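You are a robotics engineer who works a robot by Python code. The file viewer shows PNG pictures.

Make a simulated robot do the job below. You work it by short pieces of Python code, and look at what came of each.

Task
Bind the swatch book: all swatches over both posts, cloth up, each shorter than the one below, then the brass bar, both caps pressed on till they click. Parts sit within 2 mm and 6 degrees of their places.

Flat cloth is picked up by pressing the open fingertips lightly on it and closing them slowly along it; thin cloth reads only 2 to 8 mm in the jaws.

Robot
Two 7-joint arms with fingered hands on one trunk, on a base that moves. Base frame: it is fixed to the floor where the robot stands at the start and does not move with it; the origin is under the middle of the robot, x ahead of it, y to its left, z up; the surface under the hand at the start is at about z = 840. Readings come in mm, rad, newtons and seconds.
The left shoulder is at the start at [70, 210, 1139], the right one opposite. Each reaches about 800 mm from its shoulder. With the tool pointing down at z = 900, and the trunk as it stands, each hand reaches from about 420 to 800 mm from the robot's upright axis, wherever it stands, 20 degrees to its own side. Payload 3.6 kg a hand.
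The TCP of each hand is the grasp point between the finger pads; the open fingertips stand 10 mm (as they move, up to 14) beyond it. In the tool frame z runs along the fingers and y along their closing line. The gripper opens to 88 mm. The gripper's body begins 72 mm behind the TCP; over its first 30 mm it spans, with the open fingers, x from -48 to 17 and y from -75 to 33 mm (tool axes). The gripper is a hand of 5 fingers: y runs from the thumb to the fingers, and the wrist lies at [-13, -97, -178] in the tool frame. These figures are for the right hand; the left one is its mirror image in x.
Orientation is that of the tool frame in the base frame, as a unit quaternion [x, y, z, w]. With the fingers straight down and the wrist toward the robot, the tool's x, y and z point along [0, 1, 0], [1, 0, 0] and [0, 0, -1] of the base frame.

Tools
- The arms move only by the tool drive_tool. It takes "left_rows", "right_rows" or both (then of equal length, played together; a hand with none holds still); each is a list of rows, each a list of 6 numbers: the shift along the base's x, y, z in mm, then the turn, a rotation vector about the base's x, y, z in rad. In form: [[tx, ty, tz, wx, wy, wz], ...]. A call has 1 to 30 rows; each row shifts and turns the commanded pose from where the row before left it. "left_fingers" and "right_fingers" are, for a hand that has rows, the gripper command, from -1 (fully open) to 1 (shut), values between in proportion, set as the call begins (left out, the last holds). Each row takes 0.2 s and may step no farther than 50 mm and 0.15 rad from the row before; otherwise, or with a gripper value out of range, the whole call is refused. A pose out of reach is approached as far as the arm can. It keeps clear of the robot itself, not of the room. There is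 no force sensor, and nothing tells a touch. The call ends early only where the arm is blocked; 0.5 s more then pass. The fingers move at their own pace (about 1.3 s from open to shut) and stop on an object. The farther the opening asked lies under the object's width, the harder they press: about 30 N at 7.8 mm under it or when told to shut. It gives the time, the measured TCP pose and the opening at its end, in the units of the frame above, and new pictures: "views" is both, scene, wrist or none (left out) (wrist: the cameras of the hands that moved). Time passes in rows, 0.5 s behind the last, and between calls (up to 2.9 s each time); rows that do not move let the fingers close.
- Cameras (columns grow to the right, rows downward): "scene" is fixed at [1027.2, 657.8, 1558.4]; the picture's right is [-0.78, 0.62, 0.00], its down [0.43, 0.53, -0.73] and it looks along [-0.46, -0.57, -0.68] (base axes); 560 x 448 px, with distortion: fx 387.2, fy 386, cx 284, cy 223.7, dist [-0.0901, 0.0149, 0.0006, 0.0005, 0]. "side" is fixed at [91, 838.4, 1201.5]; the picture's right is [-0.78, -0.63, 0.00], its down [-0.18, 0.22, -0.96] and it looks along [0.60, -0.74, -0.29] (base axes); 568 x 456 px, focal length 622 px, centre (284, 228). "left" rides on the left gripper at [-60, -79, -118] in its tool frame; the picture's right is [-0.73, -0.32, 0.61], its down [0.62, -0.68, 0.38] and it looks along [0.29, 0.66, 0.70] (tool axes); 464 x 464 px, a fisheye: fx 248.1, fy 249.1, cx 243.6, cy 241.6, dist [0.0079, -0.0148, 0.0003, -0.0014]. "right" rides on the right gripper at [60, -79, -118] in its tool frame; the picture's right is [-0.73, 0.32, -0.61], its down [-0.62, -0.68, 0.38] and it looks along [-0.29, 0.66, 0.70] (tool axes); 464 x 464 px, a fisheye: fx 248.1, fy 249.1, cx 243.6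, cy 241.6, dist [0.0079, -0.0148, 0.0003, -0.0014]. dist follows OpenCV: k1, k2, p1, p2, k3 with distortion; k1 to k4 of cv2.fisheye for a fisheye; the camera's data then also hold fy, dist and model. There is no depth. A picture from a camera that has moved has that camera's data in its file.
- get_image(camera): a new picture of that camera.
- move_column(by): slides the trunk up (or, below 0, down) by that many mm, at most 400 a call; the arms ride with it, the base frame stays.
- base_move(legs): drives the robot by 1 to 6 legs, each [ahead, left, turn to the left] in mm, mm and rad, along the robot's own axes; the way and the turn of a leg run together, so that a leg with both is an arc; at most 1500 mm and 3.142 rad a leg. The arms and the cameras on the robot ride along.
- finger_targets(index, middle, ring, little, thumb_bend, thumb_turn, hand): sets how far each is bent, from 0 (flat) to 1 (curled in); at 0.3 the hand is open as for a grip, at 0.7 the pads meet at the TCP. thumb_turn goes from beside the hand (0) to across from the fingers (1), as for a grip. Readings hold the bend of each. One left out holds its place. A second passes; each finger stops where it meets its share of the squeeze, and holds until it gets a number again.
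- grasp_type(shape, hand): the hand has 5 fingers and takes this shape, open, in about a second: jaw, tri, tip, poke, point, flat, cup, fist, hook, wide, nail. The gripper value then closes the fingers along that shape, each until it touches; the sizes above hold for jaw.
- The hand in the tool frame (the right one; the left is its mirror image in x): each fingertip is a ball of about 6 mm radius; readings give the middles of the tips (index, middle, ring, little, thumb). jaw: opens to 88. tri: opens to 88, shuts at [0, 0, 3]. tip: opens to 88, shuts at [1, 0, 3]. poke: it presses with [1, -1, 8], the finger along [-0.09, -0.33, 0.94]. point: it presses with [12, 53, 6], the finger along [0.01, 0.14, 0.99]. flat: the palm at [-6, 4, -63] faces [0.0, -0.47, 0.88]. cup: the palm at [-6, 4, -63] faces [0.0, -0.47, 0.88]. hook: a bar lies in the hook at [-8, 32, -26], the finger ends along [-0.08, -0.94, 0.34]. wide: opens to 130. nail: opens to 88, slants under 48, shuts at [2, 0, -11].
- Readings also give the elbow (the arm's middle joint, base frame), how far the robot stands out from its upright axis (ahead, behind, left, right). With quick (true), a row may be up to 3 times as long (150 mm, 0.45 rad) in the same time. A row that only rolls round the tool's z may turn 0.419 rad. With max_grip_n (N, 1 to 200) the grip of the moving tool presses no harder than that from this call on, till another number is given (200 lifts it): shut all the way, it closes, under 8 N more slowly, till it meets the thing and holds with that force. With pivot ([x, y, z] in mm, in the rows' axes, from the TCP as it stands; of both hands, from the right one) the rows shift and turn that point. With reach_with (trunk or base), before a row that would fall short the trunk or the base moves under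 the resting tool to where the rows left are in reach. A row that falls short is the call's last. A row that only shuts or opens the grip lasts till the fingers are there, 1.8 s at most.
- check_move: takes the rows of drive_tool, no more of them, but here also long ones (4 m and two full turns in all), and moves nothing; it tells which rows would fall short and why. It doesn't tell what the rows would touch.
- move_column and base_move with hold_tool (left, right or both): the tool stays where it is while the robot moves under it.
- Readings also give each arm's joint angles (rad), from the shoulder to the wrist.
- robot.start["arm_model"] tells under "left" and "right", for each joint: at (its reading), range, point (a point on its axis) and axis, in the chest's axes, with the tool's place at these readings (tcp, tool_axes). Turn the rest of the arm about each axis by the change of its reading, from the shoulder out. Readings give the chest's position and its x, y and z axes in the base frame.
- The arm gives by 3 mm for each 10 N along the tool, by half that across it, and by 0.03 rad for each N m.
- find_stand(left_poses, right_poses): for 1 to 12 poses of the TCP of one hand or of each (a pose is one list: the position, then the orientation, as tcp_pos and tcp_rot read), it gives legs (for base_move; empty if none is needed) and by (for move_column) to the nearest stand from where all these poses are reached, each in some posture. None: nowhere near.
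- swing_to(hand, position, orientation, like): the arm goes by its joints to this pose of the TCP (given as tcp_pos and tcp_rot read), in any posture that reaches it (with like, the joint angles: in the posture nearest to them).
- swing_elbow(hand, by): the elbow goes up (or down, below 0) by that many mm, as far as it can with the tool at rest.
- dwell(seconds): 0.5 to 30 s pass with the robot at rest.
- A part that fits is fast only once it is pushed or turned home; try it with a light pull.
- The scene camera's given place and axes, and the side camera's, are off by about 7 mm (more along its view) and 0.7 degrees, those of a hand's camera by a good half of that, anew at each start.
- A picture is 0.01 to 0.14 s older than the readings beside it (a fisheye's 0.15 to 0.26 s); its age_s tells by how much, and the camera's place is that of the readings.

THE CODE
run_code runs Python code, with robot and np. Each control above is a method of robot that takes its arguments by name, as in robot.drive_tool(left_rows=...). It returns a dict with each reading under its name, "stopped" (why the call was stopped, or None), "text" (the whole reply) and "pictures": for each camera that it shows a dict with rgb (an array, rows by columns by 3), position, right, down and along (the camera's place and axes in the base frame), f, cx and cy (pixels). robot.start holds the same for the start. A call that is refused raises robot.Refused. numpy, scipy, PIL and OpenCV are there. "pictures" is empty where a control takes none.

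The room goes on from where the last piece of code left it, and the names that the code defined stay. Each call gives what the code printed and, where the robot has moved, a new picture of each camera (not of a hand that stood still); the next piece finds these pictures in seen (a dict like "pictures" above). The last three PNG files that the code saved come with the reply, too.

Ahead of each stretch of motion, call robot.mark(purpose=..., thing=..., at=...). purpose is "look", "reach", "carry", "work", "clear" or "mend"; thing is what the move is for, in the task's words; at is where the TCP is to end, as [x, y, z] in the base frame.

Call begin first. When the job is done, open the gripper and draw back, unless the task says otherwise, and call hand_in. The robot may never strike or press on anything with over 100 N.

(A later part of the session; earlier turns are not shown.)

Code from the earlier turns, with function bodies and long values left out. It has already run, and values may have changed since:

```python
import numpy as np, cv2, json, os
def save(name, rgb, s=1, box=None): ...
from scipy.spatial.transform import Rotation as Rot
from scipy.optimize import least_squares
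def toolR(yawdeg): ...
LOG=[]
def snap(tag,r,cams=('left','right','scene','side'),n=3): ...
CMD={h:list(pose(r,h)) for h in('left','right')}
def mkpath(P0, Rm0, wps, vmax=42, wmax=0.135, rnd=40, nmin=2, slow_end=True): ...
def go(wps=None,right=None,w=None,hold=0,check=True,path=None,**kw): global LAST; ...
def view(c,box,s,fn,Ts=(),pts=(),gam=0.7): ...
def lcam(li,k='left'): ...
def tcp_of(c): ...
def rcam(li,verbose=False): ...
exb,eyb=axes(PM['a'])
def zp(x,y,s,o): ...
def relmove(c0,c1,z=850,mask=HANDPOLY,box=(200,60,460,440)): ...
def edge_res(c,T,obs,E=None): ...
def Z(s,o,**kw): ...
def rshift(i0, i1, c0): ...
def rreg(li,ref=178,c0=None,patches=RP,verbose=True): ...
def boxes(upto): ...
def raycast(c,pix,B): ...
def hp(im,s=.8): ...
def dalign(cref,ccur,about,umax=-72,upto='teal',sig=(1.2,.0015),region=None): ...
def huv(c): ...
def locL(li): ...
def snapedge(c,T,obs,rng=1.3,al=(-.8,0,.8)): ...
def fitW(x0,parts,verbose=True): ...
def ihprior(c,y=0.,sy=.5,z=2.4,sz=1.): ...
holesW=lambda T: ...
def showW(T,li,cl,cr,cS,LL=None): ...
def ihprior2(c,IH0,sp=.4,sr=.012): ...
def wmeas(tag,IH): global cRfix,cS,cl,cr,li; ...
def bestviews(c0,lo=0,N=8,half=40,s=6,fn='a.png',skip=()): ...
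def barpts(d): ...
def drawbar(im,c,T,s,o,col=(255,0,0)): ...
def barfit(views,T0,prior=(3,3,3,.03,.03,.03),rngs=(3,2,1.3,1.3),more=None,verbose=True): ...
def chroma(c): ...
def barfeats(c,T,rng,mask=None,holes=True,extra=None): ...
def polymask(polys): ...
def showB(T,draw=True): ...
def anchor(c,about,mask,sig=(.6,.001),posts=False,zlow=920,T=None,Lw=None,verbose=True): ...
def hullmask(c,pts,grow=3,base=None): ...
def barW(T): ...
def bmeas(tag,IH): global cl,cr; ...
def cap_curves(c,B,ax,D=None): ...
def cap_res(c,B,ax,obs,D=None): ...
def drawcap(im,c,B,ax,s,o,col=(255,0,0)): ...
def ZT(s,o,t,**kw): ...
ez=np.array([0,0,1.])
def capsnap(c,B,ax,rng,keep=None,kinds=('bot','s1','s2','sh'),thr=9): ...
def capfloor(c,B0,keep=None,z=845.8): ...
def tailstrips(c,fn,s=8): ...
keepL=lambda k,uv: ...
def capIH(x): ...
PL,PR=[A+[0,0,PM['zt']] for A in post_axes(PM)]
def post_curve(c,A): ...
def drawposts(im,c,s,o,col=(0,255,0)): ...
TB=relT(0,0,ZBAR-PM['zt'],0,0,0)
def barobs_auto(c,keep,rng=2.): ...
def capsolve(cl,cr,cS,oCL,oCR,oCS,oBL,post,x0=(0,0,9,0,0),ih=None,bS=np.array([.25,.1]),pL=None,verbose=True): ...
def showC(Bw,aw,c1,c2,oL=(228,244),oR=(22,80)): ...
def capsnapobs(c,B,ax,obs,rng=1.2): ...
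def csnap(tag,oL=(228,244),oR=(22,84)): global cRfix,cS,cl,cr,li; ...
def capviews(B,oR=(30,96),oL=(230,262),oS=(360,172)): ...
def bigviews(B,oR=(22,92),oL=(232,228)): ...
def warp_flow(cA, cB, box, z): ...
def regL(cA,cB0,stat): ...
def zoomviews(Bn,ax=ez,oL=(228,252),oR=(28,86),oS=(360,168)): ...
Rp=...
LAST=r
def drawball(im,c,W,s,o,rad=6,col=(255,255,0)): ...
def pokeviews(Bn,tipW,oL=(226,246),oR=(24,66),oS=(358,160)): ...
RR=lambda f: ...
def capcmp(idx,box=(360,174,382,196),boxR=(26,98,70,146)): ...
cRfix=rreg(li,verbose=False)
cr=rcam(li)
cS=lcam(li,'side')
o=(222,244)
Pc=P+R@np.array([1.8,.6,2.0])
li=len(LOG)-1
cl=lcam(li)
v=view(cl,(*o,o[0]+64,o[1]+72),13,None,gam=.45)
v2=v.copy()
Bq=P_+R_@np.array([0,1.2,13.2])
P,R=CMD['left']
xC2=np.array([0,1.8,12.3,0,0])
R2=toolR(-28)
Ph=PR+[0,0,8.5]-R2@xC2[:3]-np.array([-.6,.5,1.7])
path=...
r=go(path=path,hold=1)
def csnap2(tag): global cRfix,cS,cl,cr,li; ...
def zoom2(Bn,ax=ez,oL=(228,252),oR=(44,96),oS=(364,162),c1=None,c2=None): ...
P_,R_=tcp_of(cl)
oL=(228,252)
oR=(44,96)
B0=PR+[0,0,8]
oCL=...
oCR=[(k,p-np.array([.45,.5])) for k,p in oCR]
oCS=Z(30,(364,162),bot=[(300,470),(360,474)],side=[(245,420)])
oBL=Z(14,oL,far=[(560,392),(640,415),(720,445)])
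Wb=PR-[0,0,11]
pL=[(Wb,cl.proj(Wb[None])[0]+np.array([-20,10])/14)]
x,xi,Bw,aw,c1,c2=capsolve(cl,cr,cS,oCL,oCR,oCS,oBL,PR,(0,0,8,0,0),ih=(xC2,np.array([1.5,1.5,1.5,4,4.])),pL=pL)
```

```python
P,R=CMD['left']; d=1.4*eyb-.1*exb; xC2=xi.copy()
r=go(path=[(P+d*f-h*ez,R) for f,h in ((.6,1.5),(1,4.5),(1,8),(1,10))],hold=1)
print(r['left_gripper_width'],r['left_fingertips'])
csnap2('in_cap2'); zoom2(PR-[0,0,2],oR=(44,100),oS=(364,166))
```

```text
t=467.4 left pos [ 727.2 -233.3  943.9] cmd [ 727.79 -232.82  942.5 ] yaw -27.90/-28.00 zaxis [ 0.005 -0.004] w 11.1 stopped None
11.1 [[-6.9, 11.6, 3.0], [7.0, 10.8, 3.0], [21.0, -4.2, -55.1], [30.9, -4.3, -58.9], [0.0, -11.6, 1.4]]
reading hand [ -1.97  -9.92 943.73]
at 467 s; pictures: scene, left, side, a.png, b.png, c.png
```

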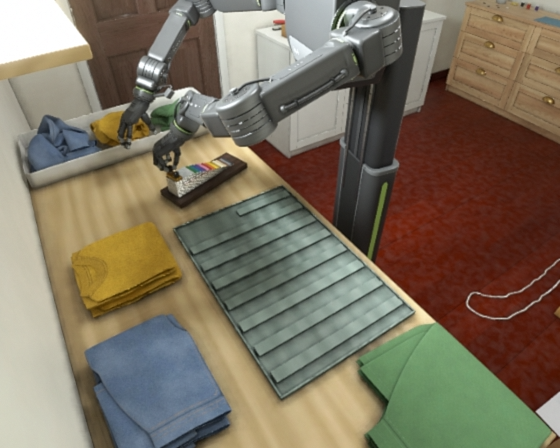

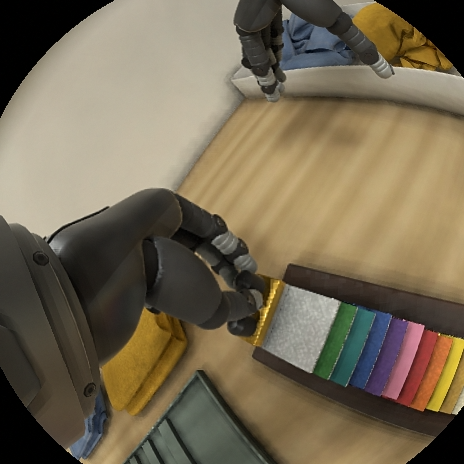

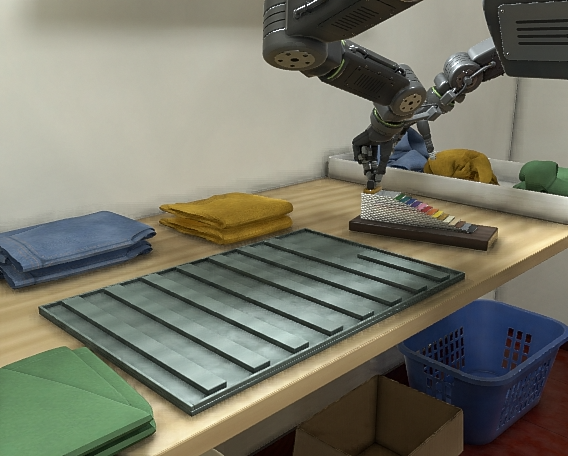

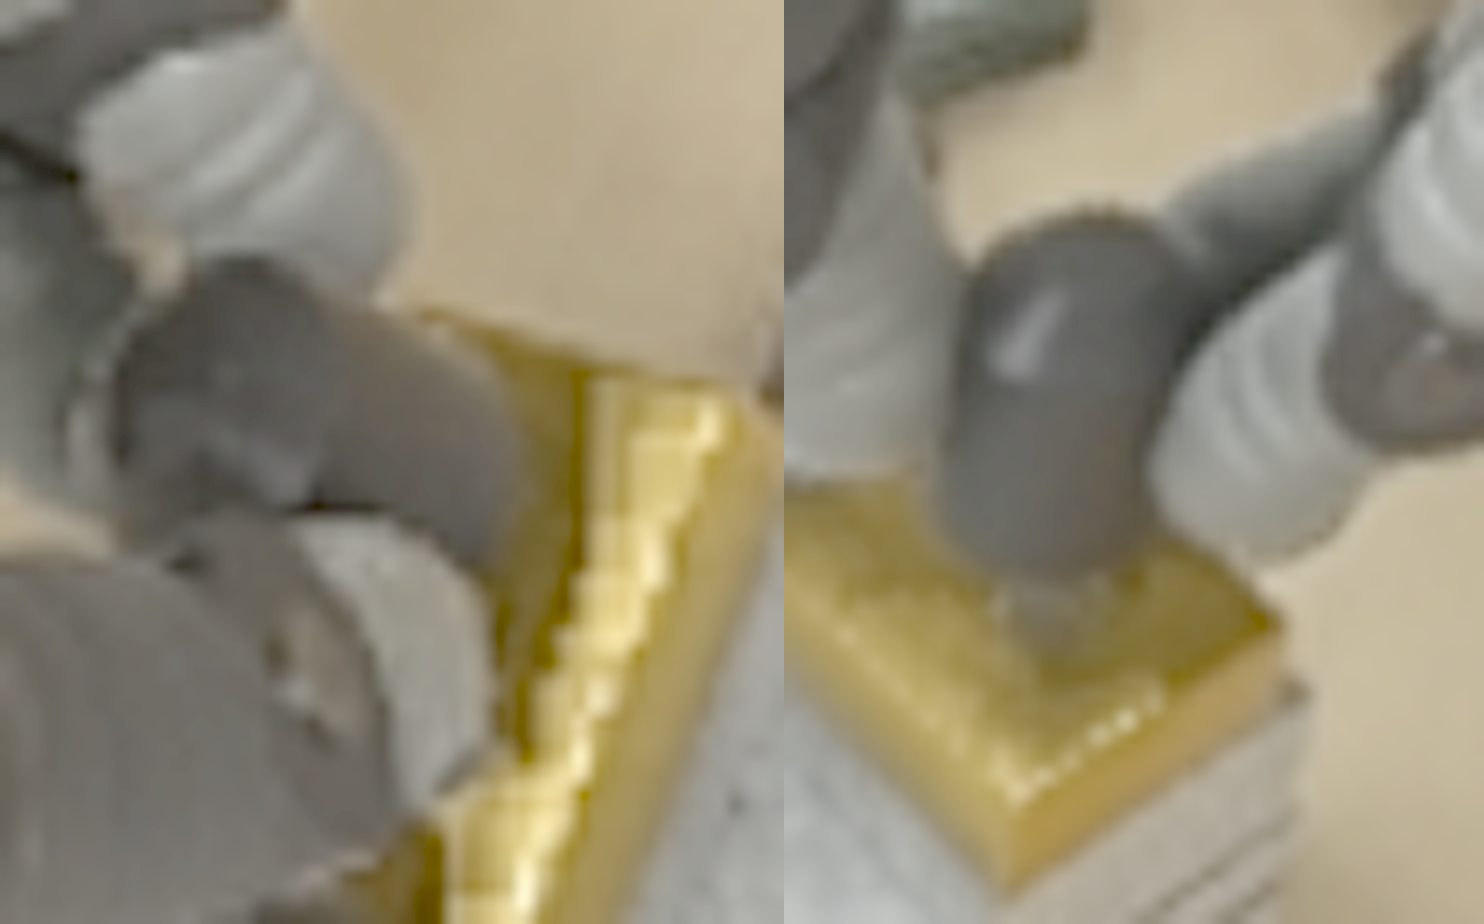

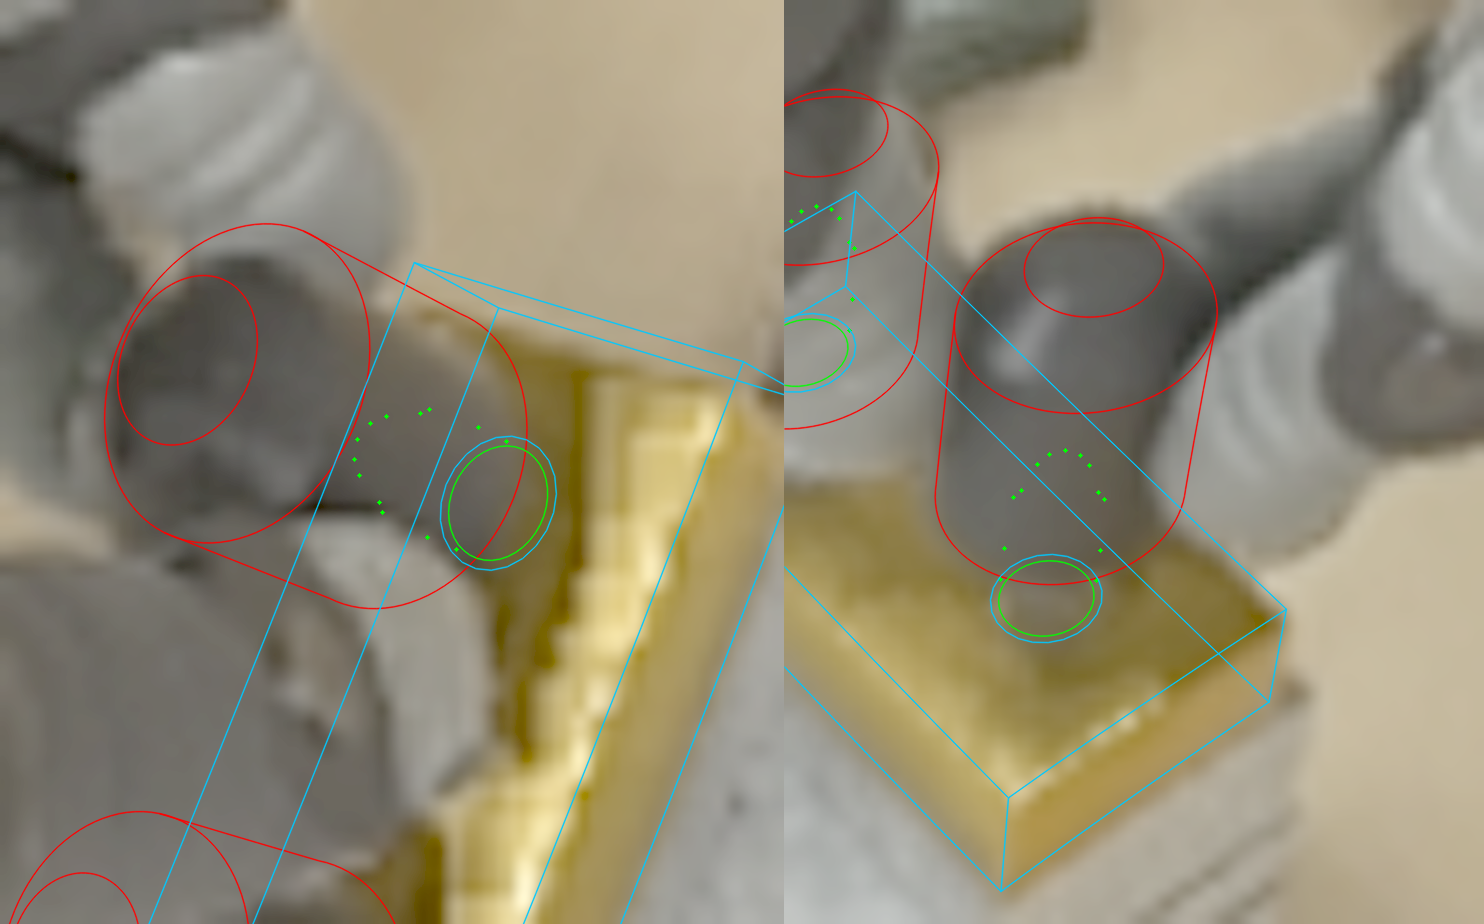

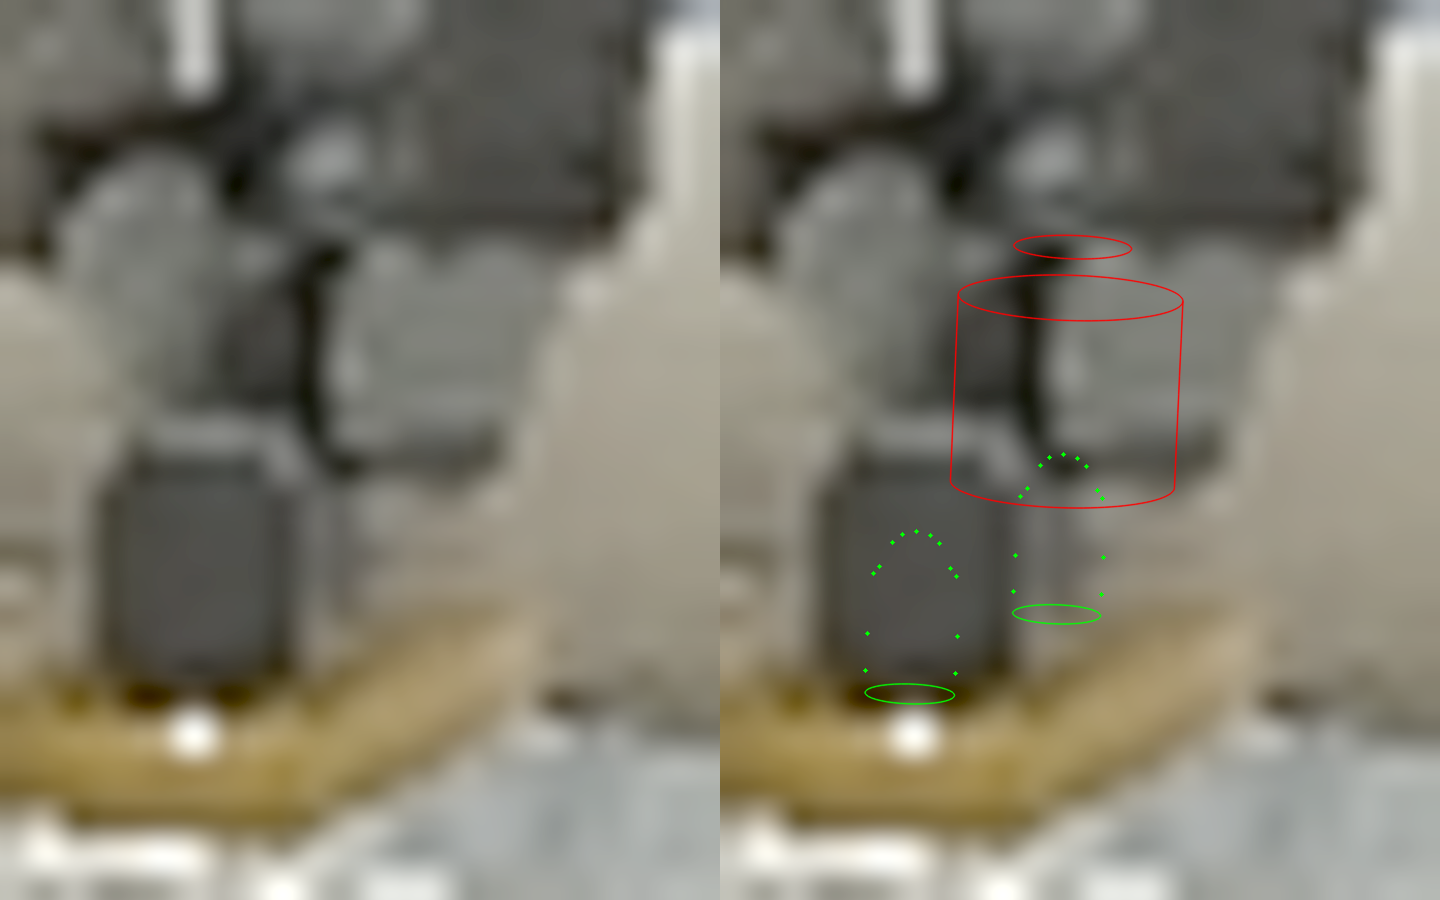

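```python
P,R=CMD['left']
r=go(path=[(P+.2*exb-h*ez,R) for h in (1.5,4,6,7.2)],hold=1)
print(r['left_gripper_width'],r['left_fingertips'])
csnap2('slid_cap2'); zoom2(PR-[0,0,8.4],oR=(44,104),oS=(364,166))
```

```text
t=468.4 left pos [ 727.5 -233.5  936.7] cmd [ 727.99 -232.78  935.3 ] yaw -27.90/-28.00 zaxis [ 0.005 -0.004] w 11.1 stopped None
11.1 [[-6.9, 11.6, 3.0], [7.0, 10.8, 3.0], [21.0, -4.2, -55.1], [30.9, -4.3, -58.9], [0.0, -11.6, 1.4]]
reading hand [ -0.51 -11.87 935.95]
at 468 s; pictures: scene, left, side, a.png, b.png, c.png
```

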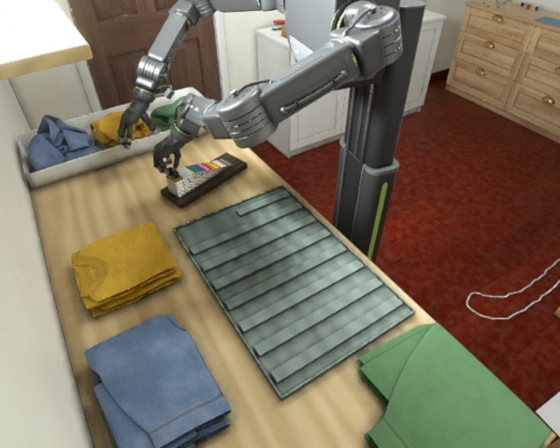

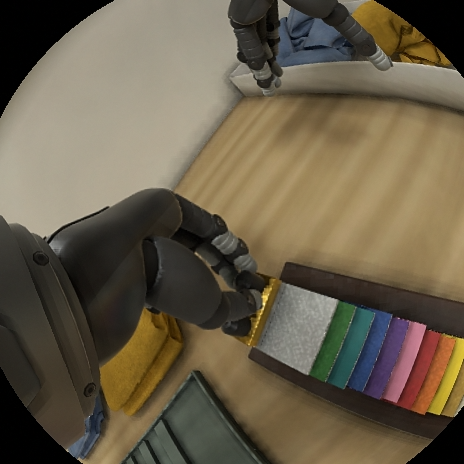

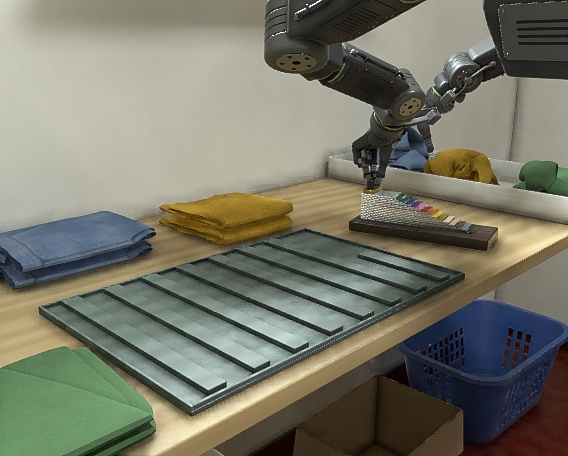

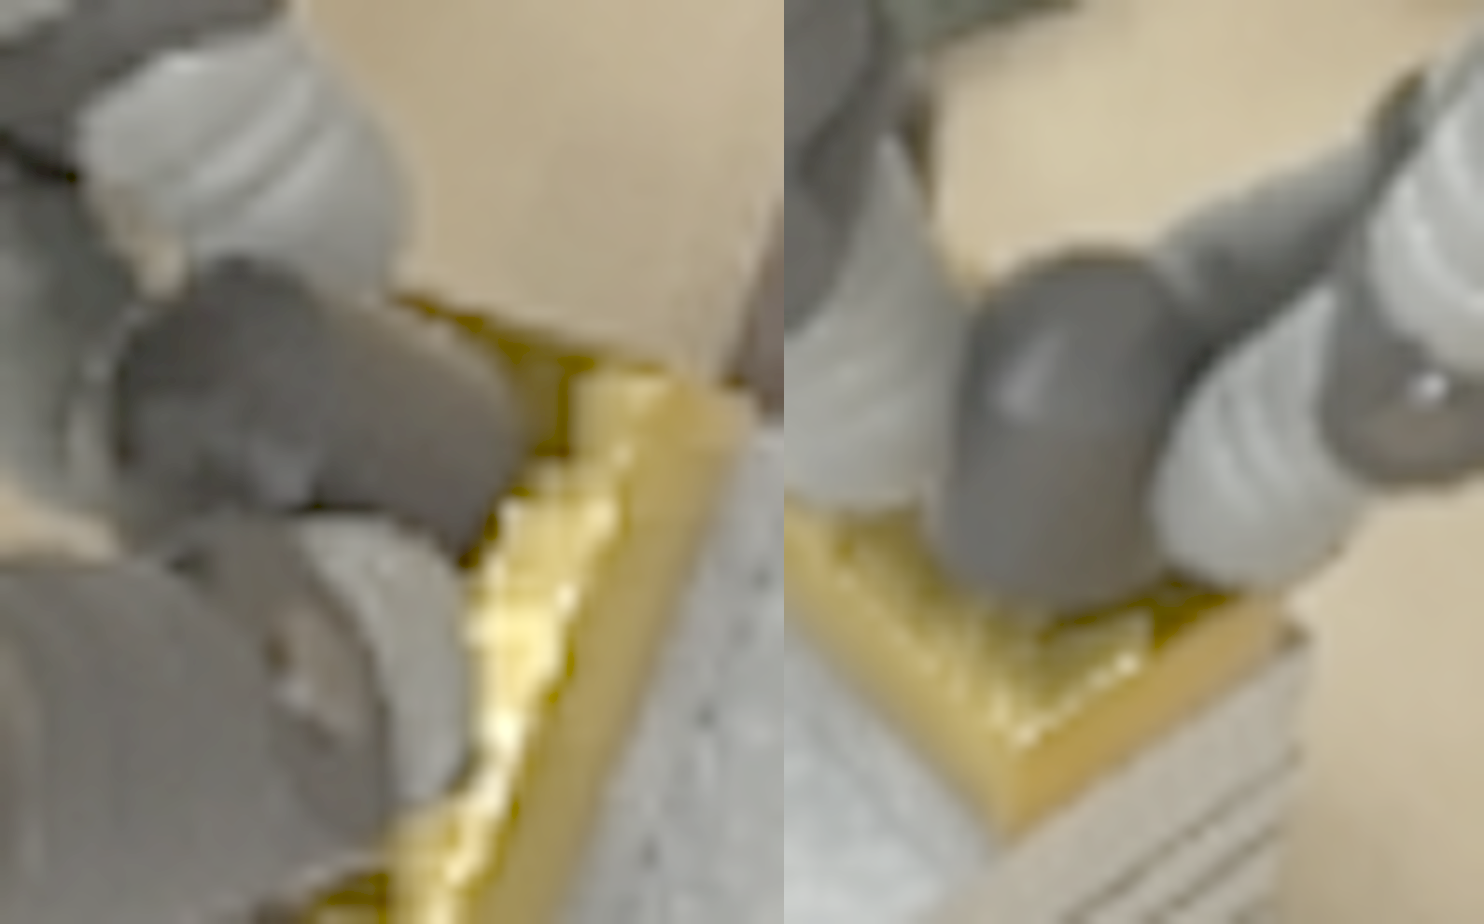

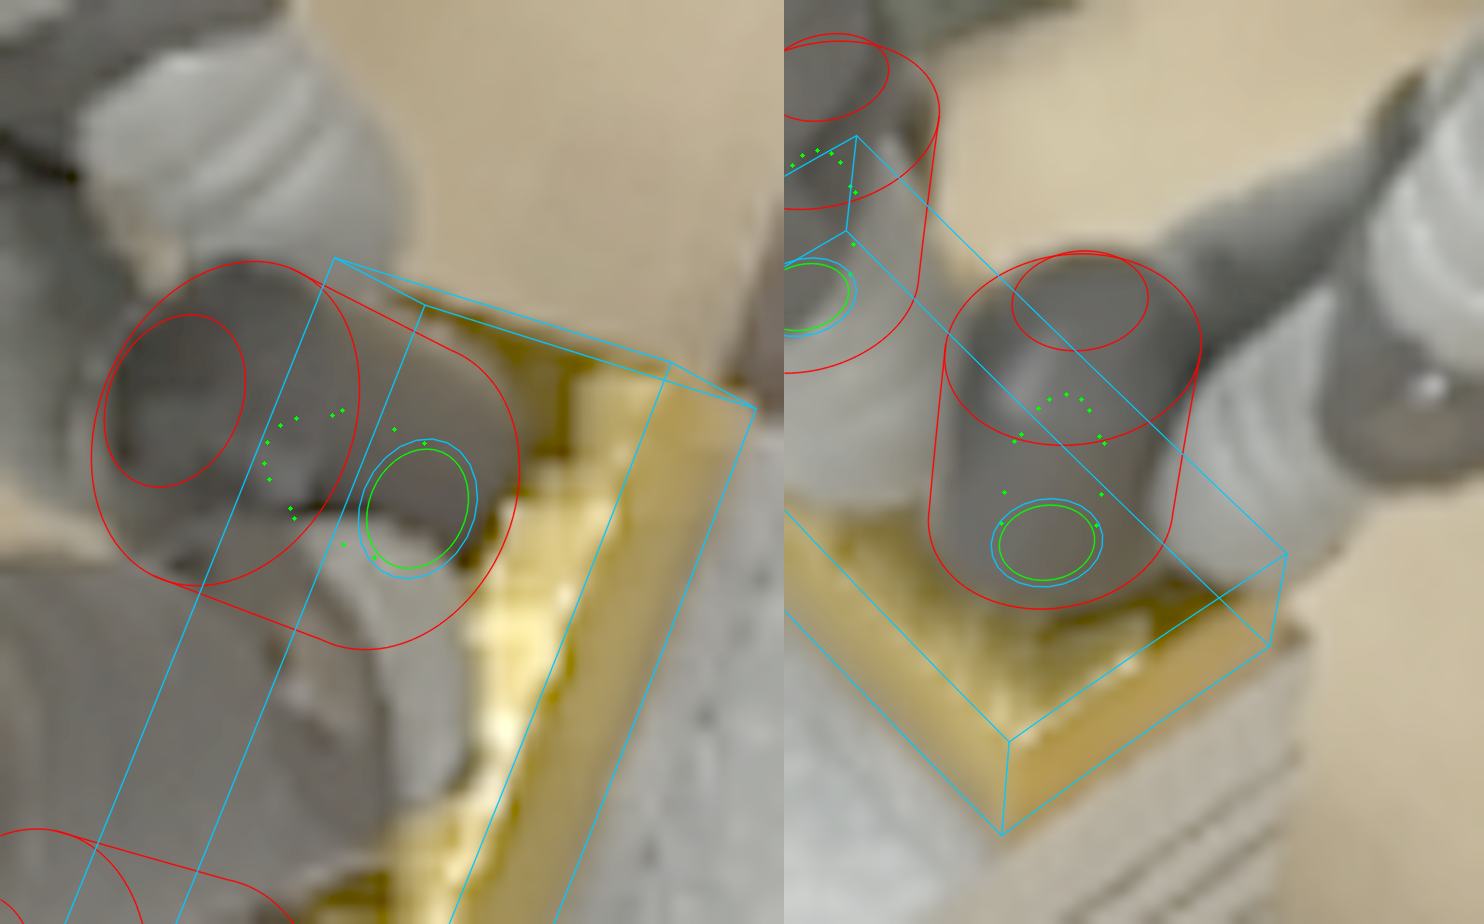

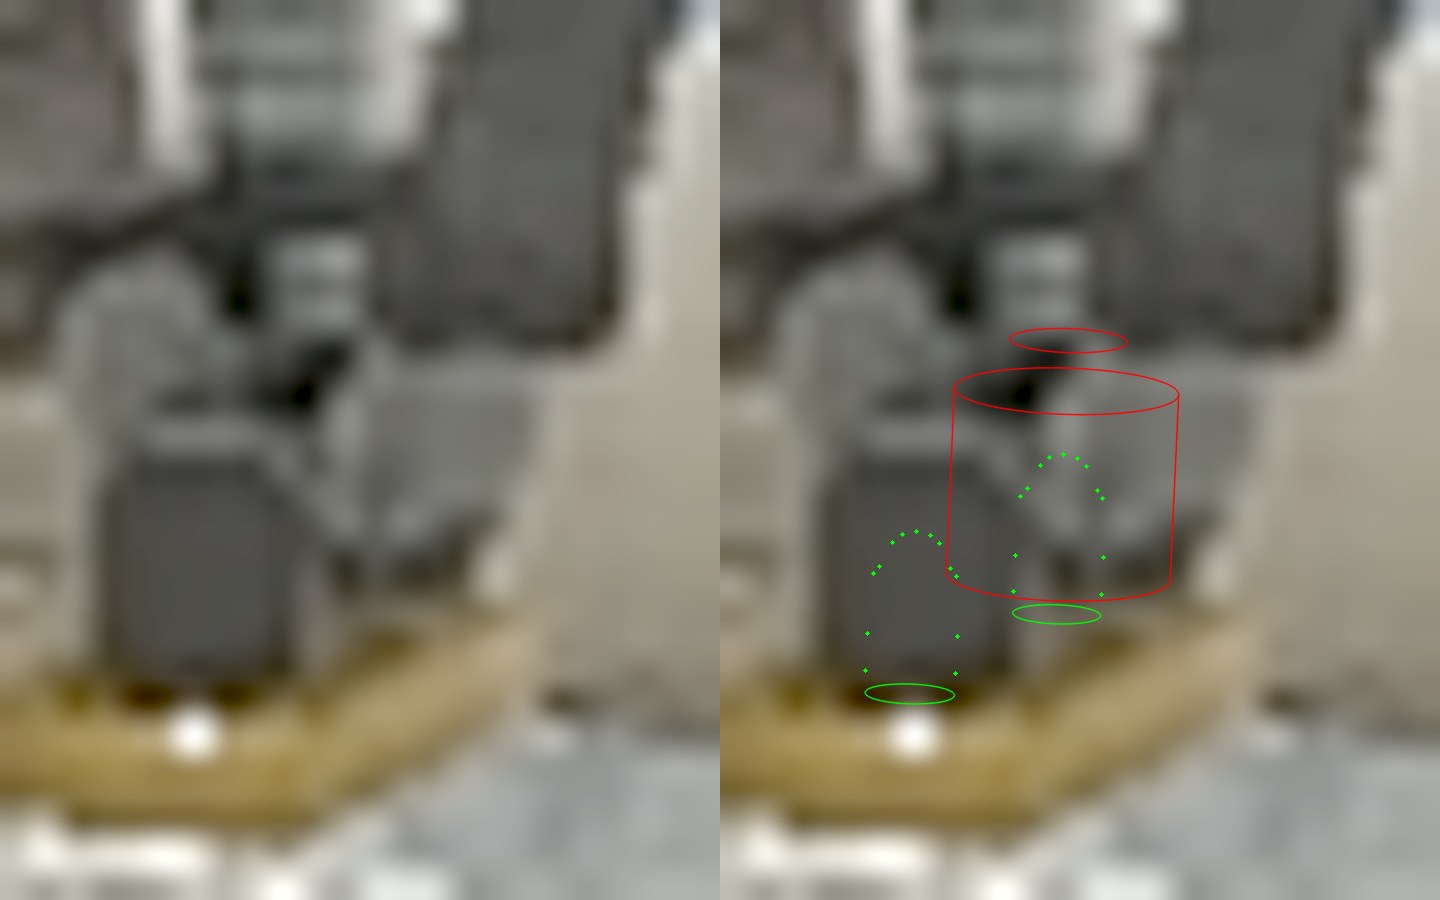

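```python
P,R=CMD['left']; Pq=np.r_[PR[:2]+[-.3,1.2],951.2]; Ph=np.r_[Pq[:2],961.]
robot.mark(purpose='work',thing='second cap, pressed on till it clicks',at=[float(v) for v in np.r_[Pq[:2],946].round(1)])
wv=Rot.from_matrix(Rp@R.T).as_rotvec(); RR=lambda f:Rot.from_rotvec(wv*f).as_matrix()@R
path=[(P,R),(P,R),(P+[0,0,4],R),(P+[0,0,12],R),(P+(Ph-P)*[.3,.3,.8],RR(.35)),(P+(Ph-P)*[.8,.8,.97],RR(.8)),(Ph,Rp)]
r=go(path=path,w=21)
csnap2('rel_cap2'); lrel=li
r=robot.grasp_type(shape='poke',hand='left')
r=go(path=[(Ph+(Pq-Ph)*f,Rp) for f in (.25,.65,.9,1)],hold=1)
print(r['left_fingertips'])
csnap2('poke near cap2')
def poke2(Bn,oL=(226,246),oR=(36,86),oS=(362,160)):
    P_,R_=tcp_of(cl); tipW=P_+R_@np.array(LAST['left_fingertips'][0]); print('tip',tipW,(tipW-PR)@exb,(tipW-PR)@eyb,'short',P_[2]-CMD['left'][0][2])
    a=view(cl,(*oL,oL[0]+76,oL[1]+78),12,None,gam=.5); b=view(cr,(*oR,oR[0]+56,oR[1]+78),12,None,gam=.5); save('a.png',np.concatenate([a,b],1))
    for B_ in (Bn,PL-[0,0,10.1]): drawcap(a,cl,B_,ez,12,oL); drawcap(b,cr,B_,ez,12,oR)
    drawbar(a,cl,TB,12,oL,(0,200,255)); drawbar(b,cr,TB,12,oR,(0,200,255)); W=np.r_[PR[:2],950.5]; drawball(a,cl,W,12,oL); drawball(b,cr,W,12,oR); save('b.png',np.concatenate([a,b],1))
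    o2=(oS[0]-.25,oS[1]-.1); s_=view(cS,(*oS,oS[0]+26,oS[1]+36),26,None,gam=.6); s2=s_.copy(); drawcap(s2,cS,Bn,ez,26,o2); drawball(s2,cS,W,26,o2); save('c.png',np.concatenate([s_,s2],1))
poke2(PR-[0,0,8.7])
```

```text
t=471.2 left pos [ 728.  -233.   963.1] cmd [ 728.84 -233.32  961.  ] yaw -33.13/-33.00 zaxis [ 0.143 -0.102] w 21.6 stopped None
reading hand [ -0.77 -10.67 962.68]
t=474.0 left pos [ 728.9 -233.6  953. ] cmd [ 728.84 -233.32  951.2 ] yaw -33.13/-33.00 zaxis [ 0.143 -0.102] w 0.2 stopped None
[[-2.3, 0.1, 2.8], [8.4, -3.1, -38.8], [21.0, -6.6, -47.2], [31.3, -7.2, -52.2], [-4.6, -2.9, -35.4]]
reading hand [ -0.1  -10.76 954.56]
tip [ 727.747 -234.026  951.834] -1.2749368270364299 0.7438024351324306 short 3.3588154465604703
at 474 s; pictures: scene, left, side, a.png, b.png, c.png
```

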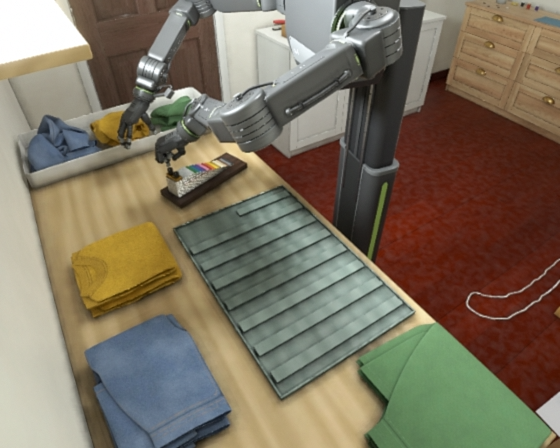

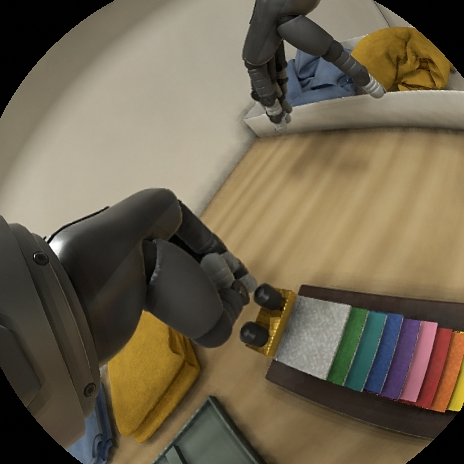

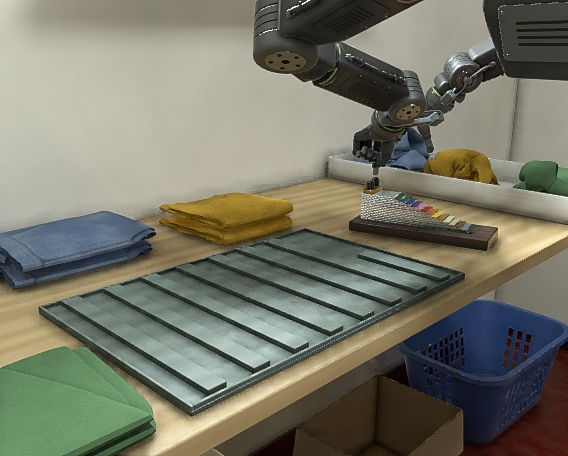

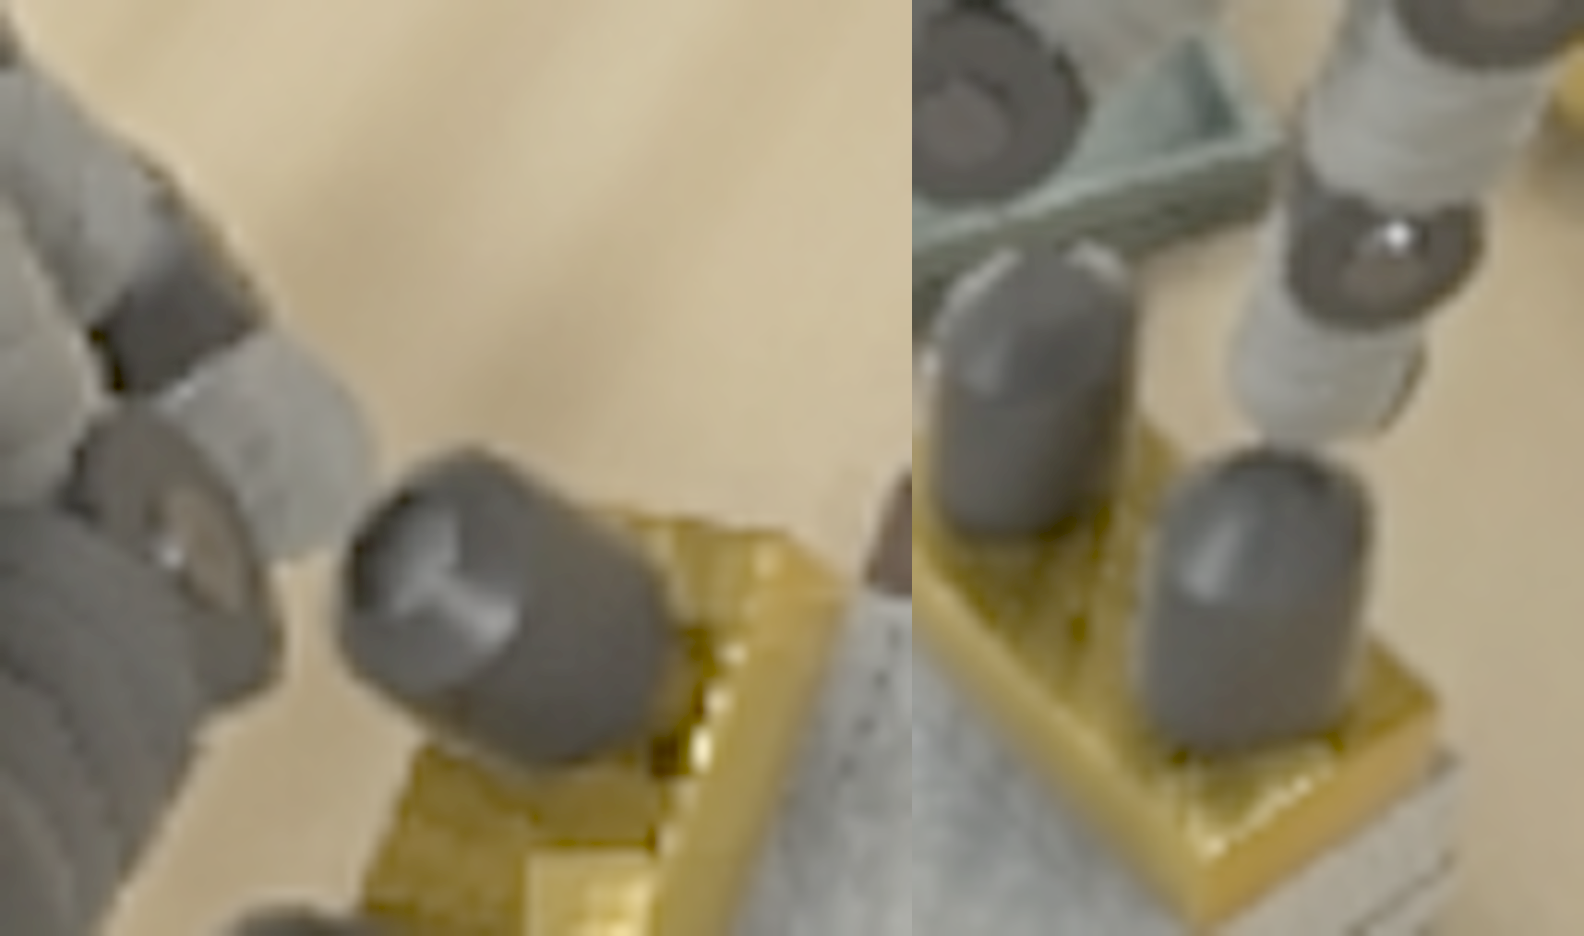

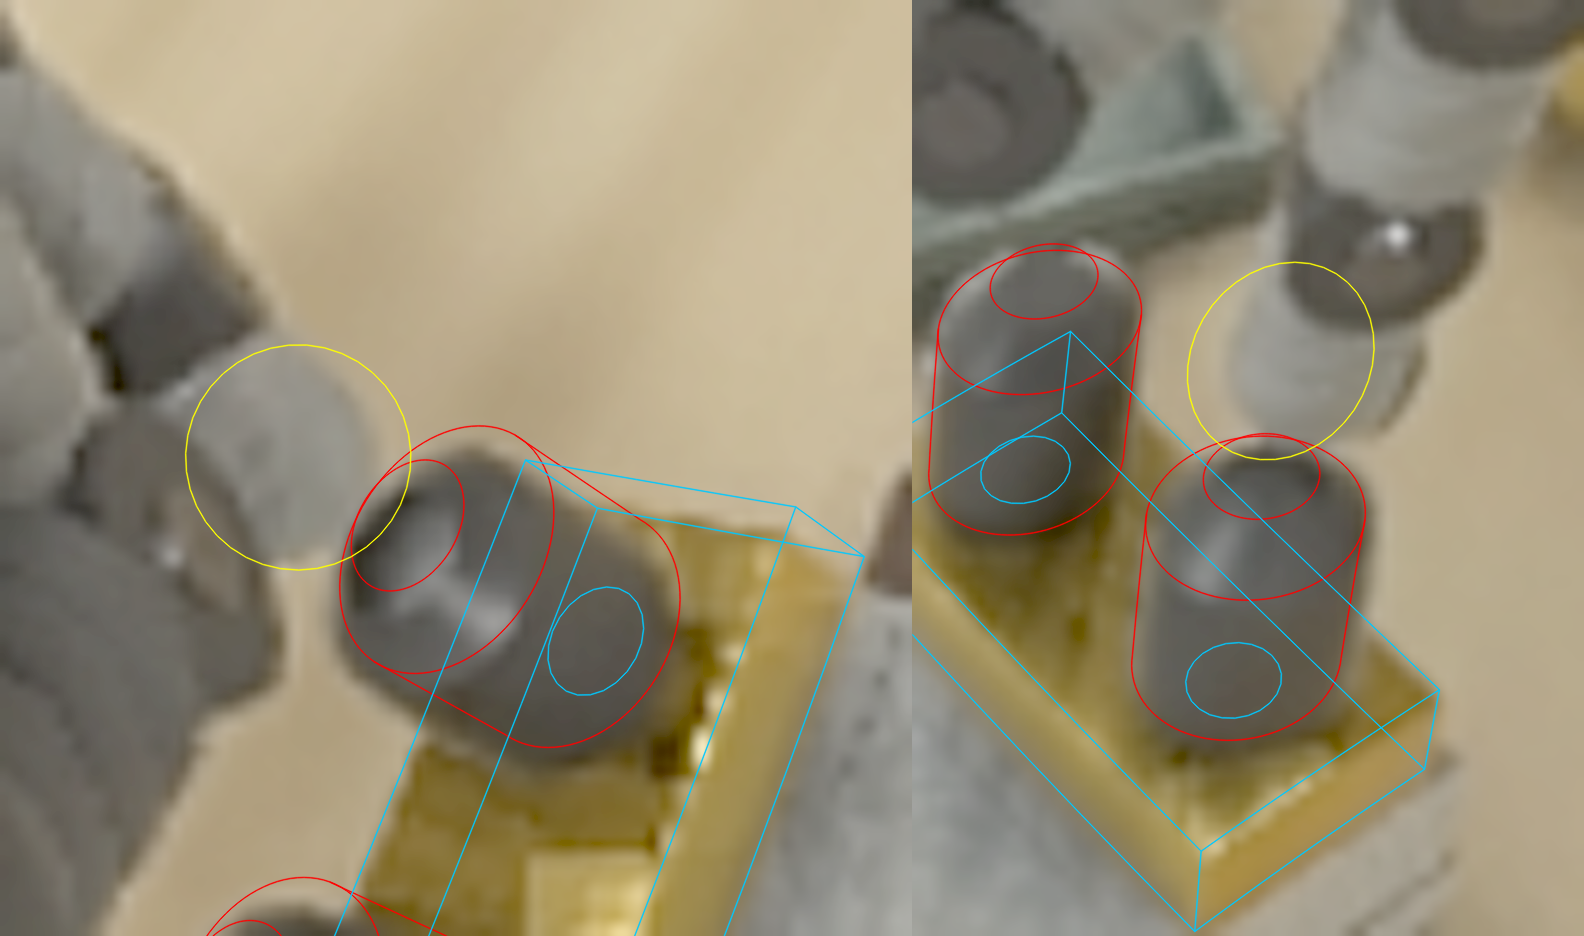

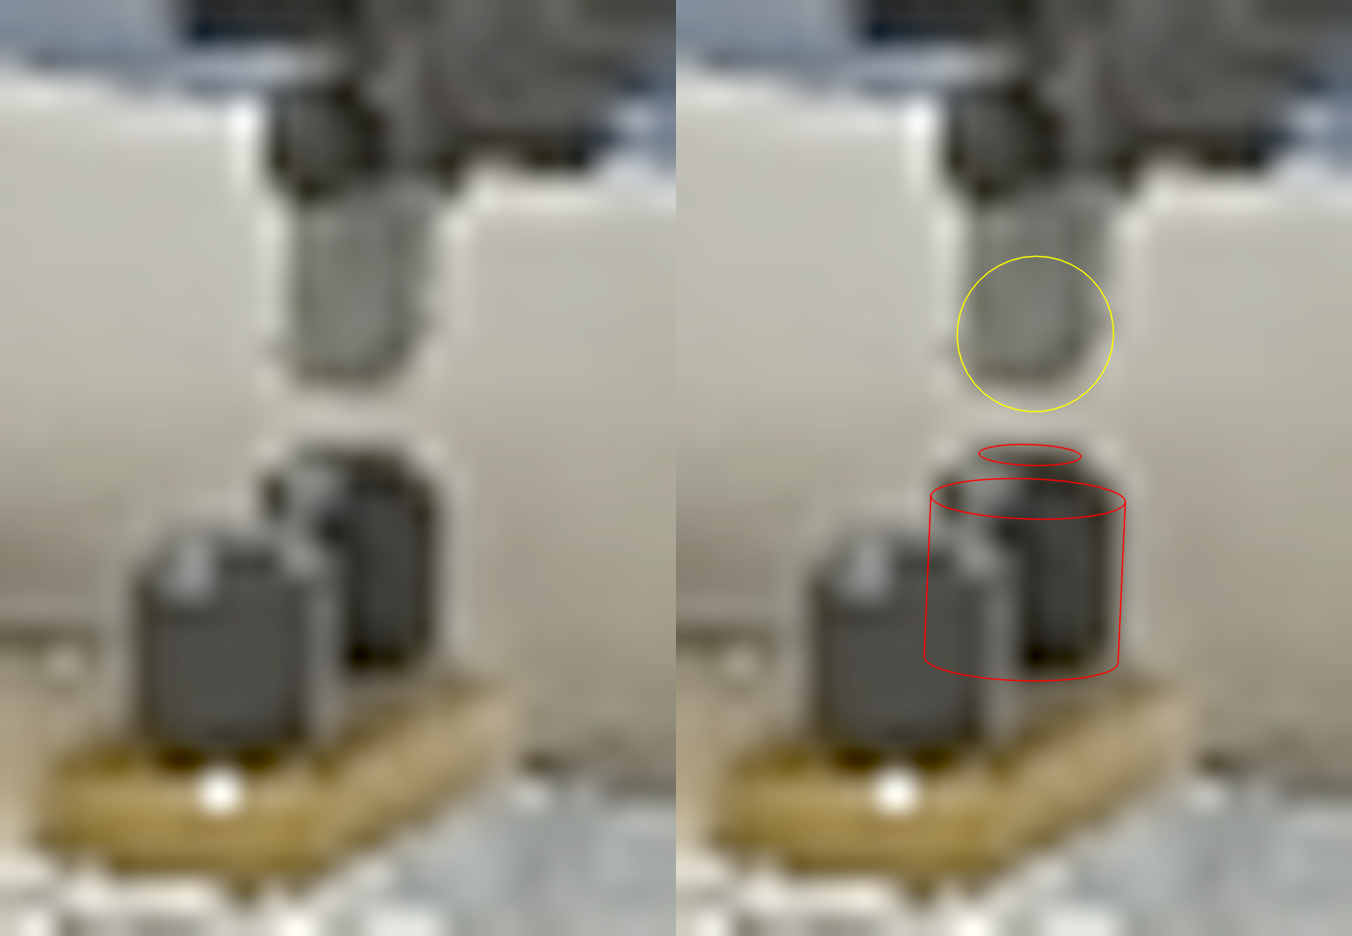

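```python
obs=[(cl,zp(282+6,452-24,12,(226,246))),(cr,zp(1322-912-6,352-8,12,(36,86))),(cS,zp(1028-676,320,26,(362-.25,160-.1)))]
s=least_squares(lambda W:np.concatenate([(c.proj(W[None])[0]-p)/sg for (c,p),sg in zip(obs,(1,.6,.3))]),np.r_[PR[:2],951]); W=s.x
du,dv=(W-PR)@exb,(W-PR)@eyb; print(W,du,dv,s.fun.round(2)); assert abs(du)<3 and abs(dv)<3
P,R=CMD['left']; d=(.4-du)*exb+(.3-dv)*eyb; lnear=li
r=go(path=[(P+d*f-[0,0,h],R) for f,h in ((.8,1),(1,3),(1,6),(1,9.5),(1,13),(1,16))],hold=1)
print(r['left_fingertips'])
csnap2('poke press2'); poke2(PR-[0,0,10.7])
```

```text
[ 730.775 -235.545  951.437] 1.4235893623876614 -1.3033970530499774 [-0.85 -0.32 -0.59  0.84 -0.52 -0.4 ]
t=475.6 left pos [ 727.5 -231.5  948.2] cmd [ 727.54 -231.94  935.2 ] yaw -33.21/-33.00 zaxis [ 0.153 -0.112] w 0.2 stopped None
[[-2.1, -0.4, 1.2], [8.4, -3.1, -38.8], [21.0, -6.6, -47.2], [31.3, -7.2, -52.2], [-4.6, -2.9, -35.4]]
reading hand [ -1.03  -9.78 948.04]
tip [ 726.131 -232.644  946.805] -2.6110417221651407 2.397984551397453 short 12.84458857154766
at 476 s; pictures: scene, left, side, a.png, b.png, c.png
```

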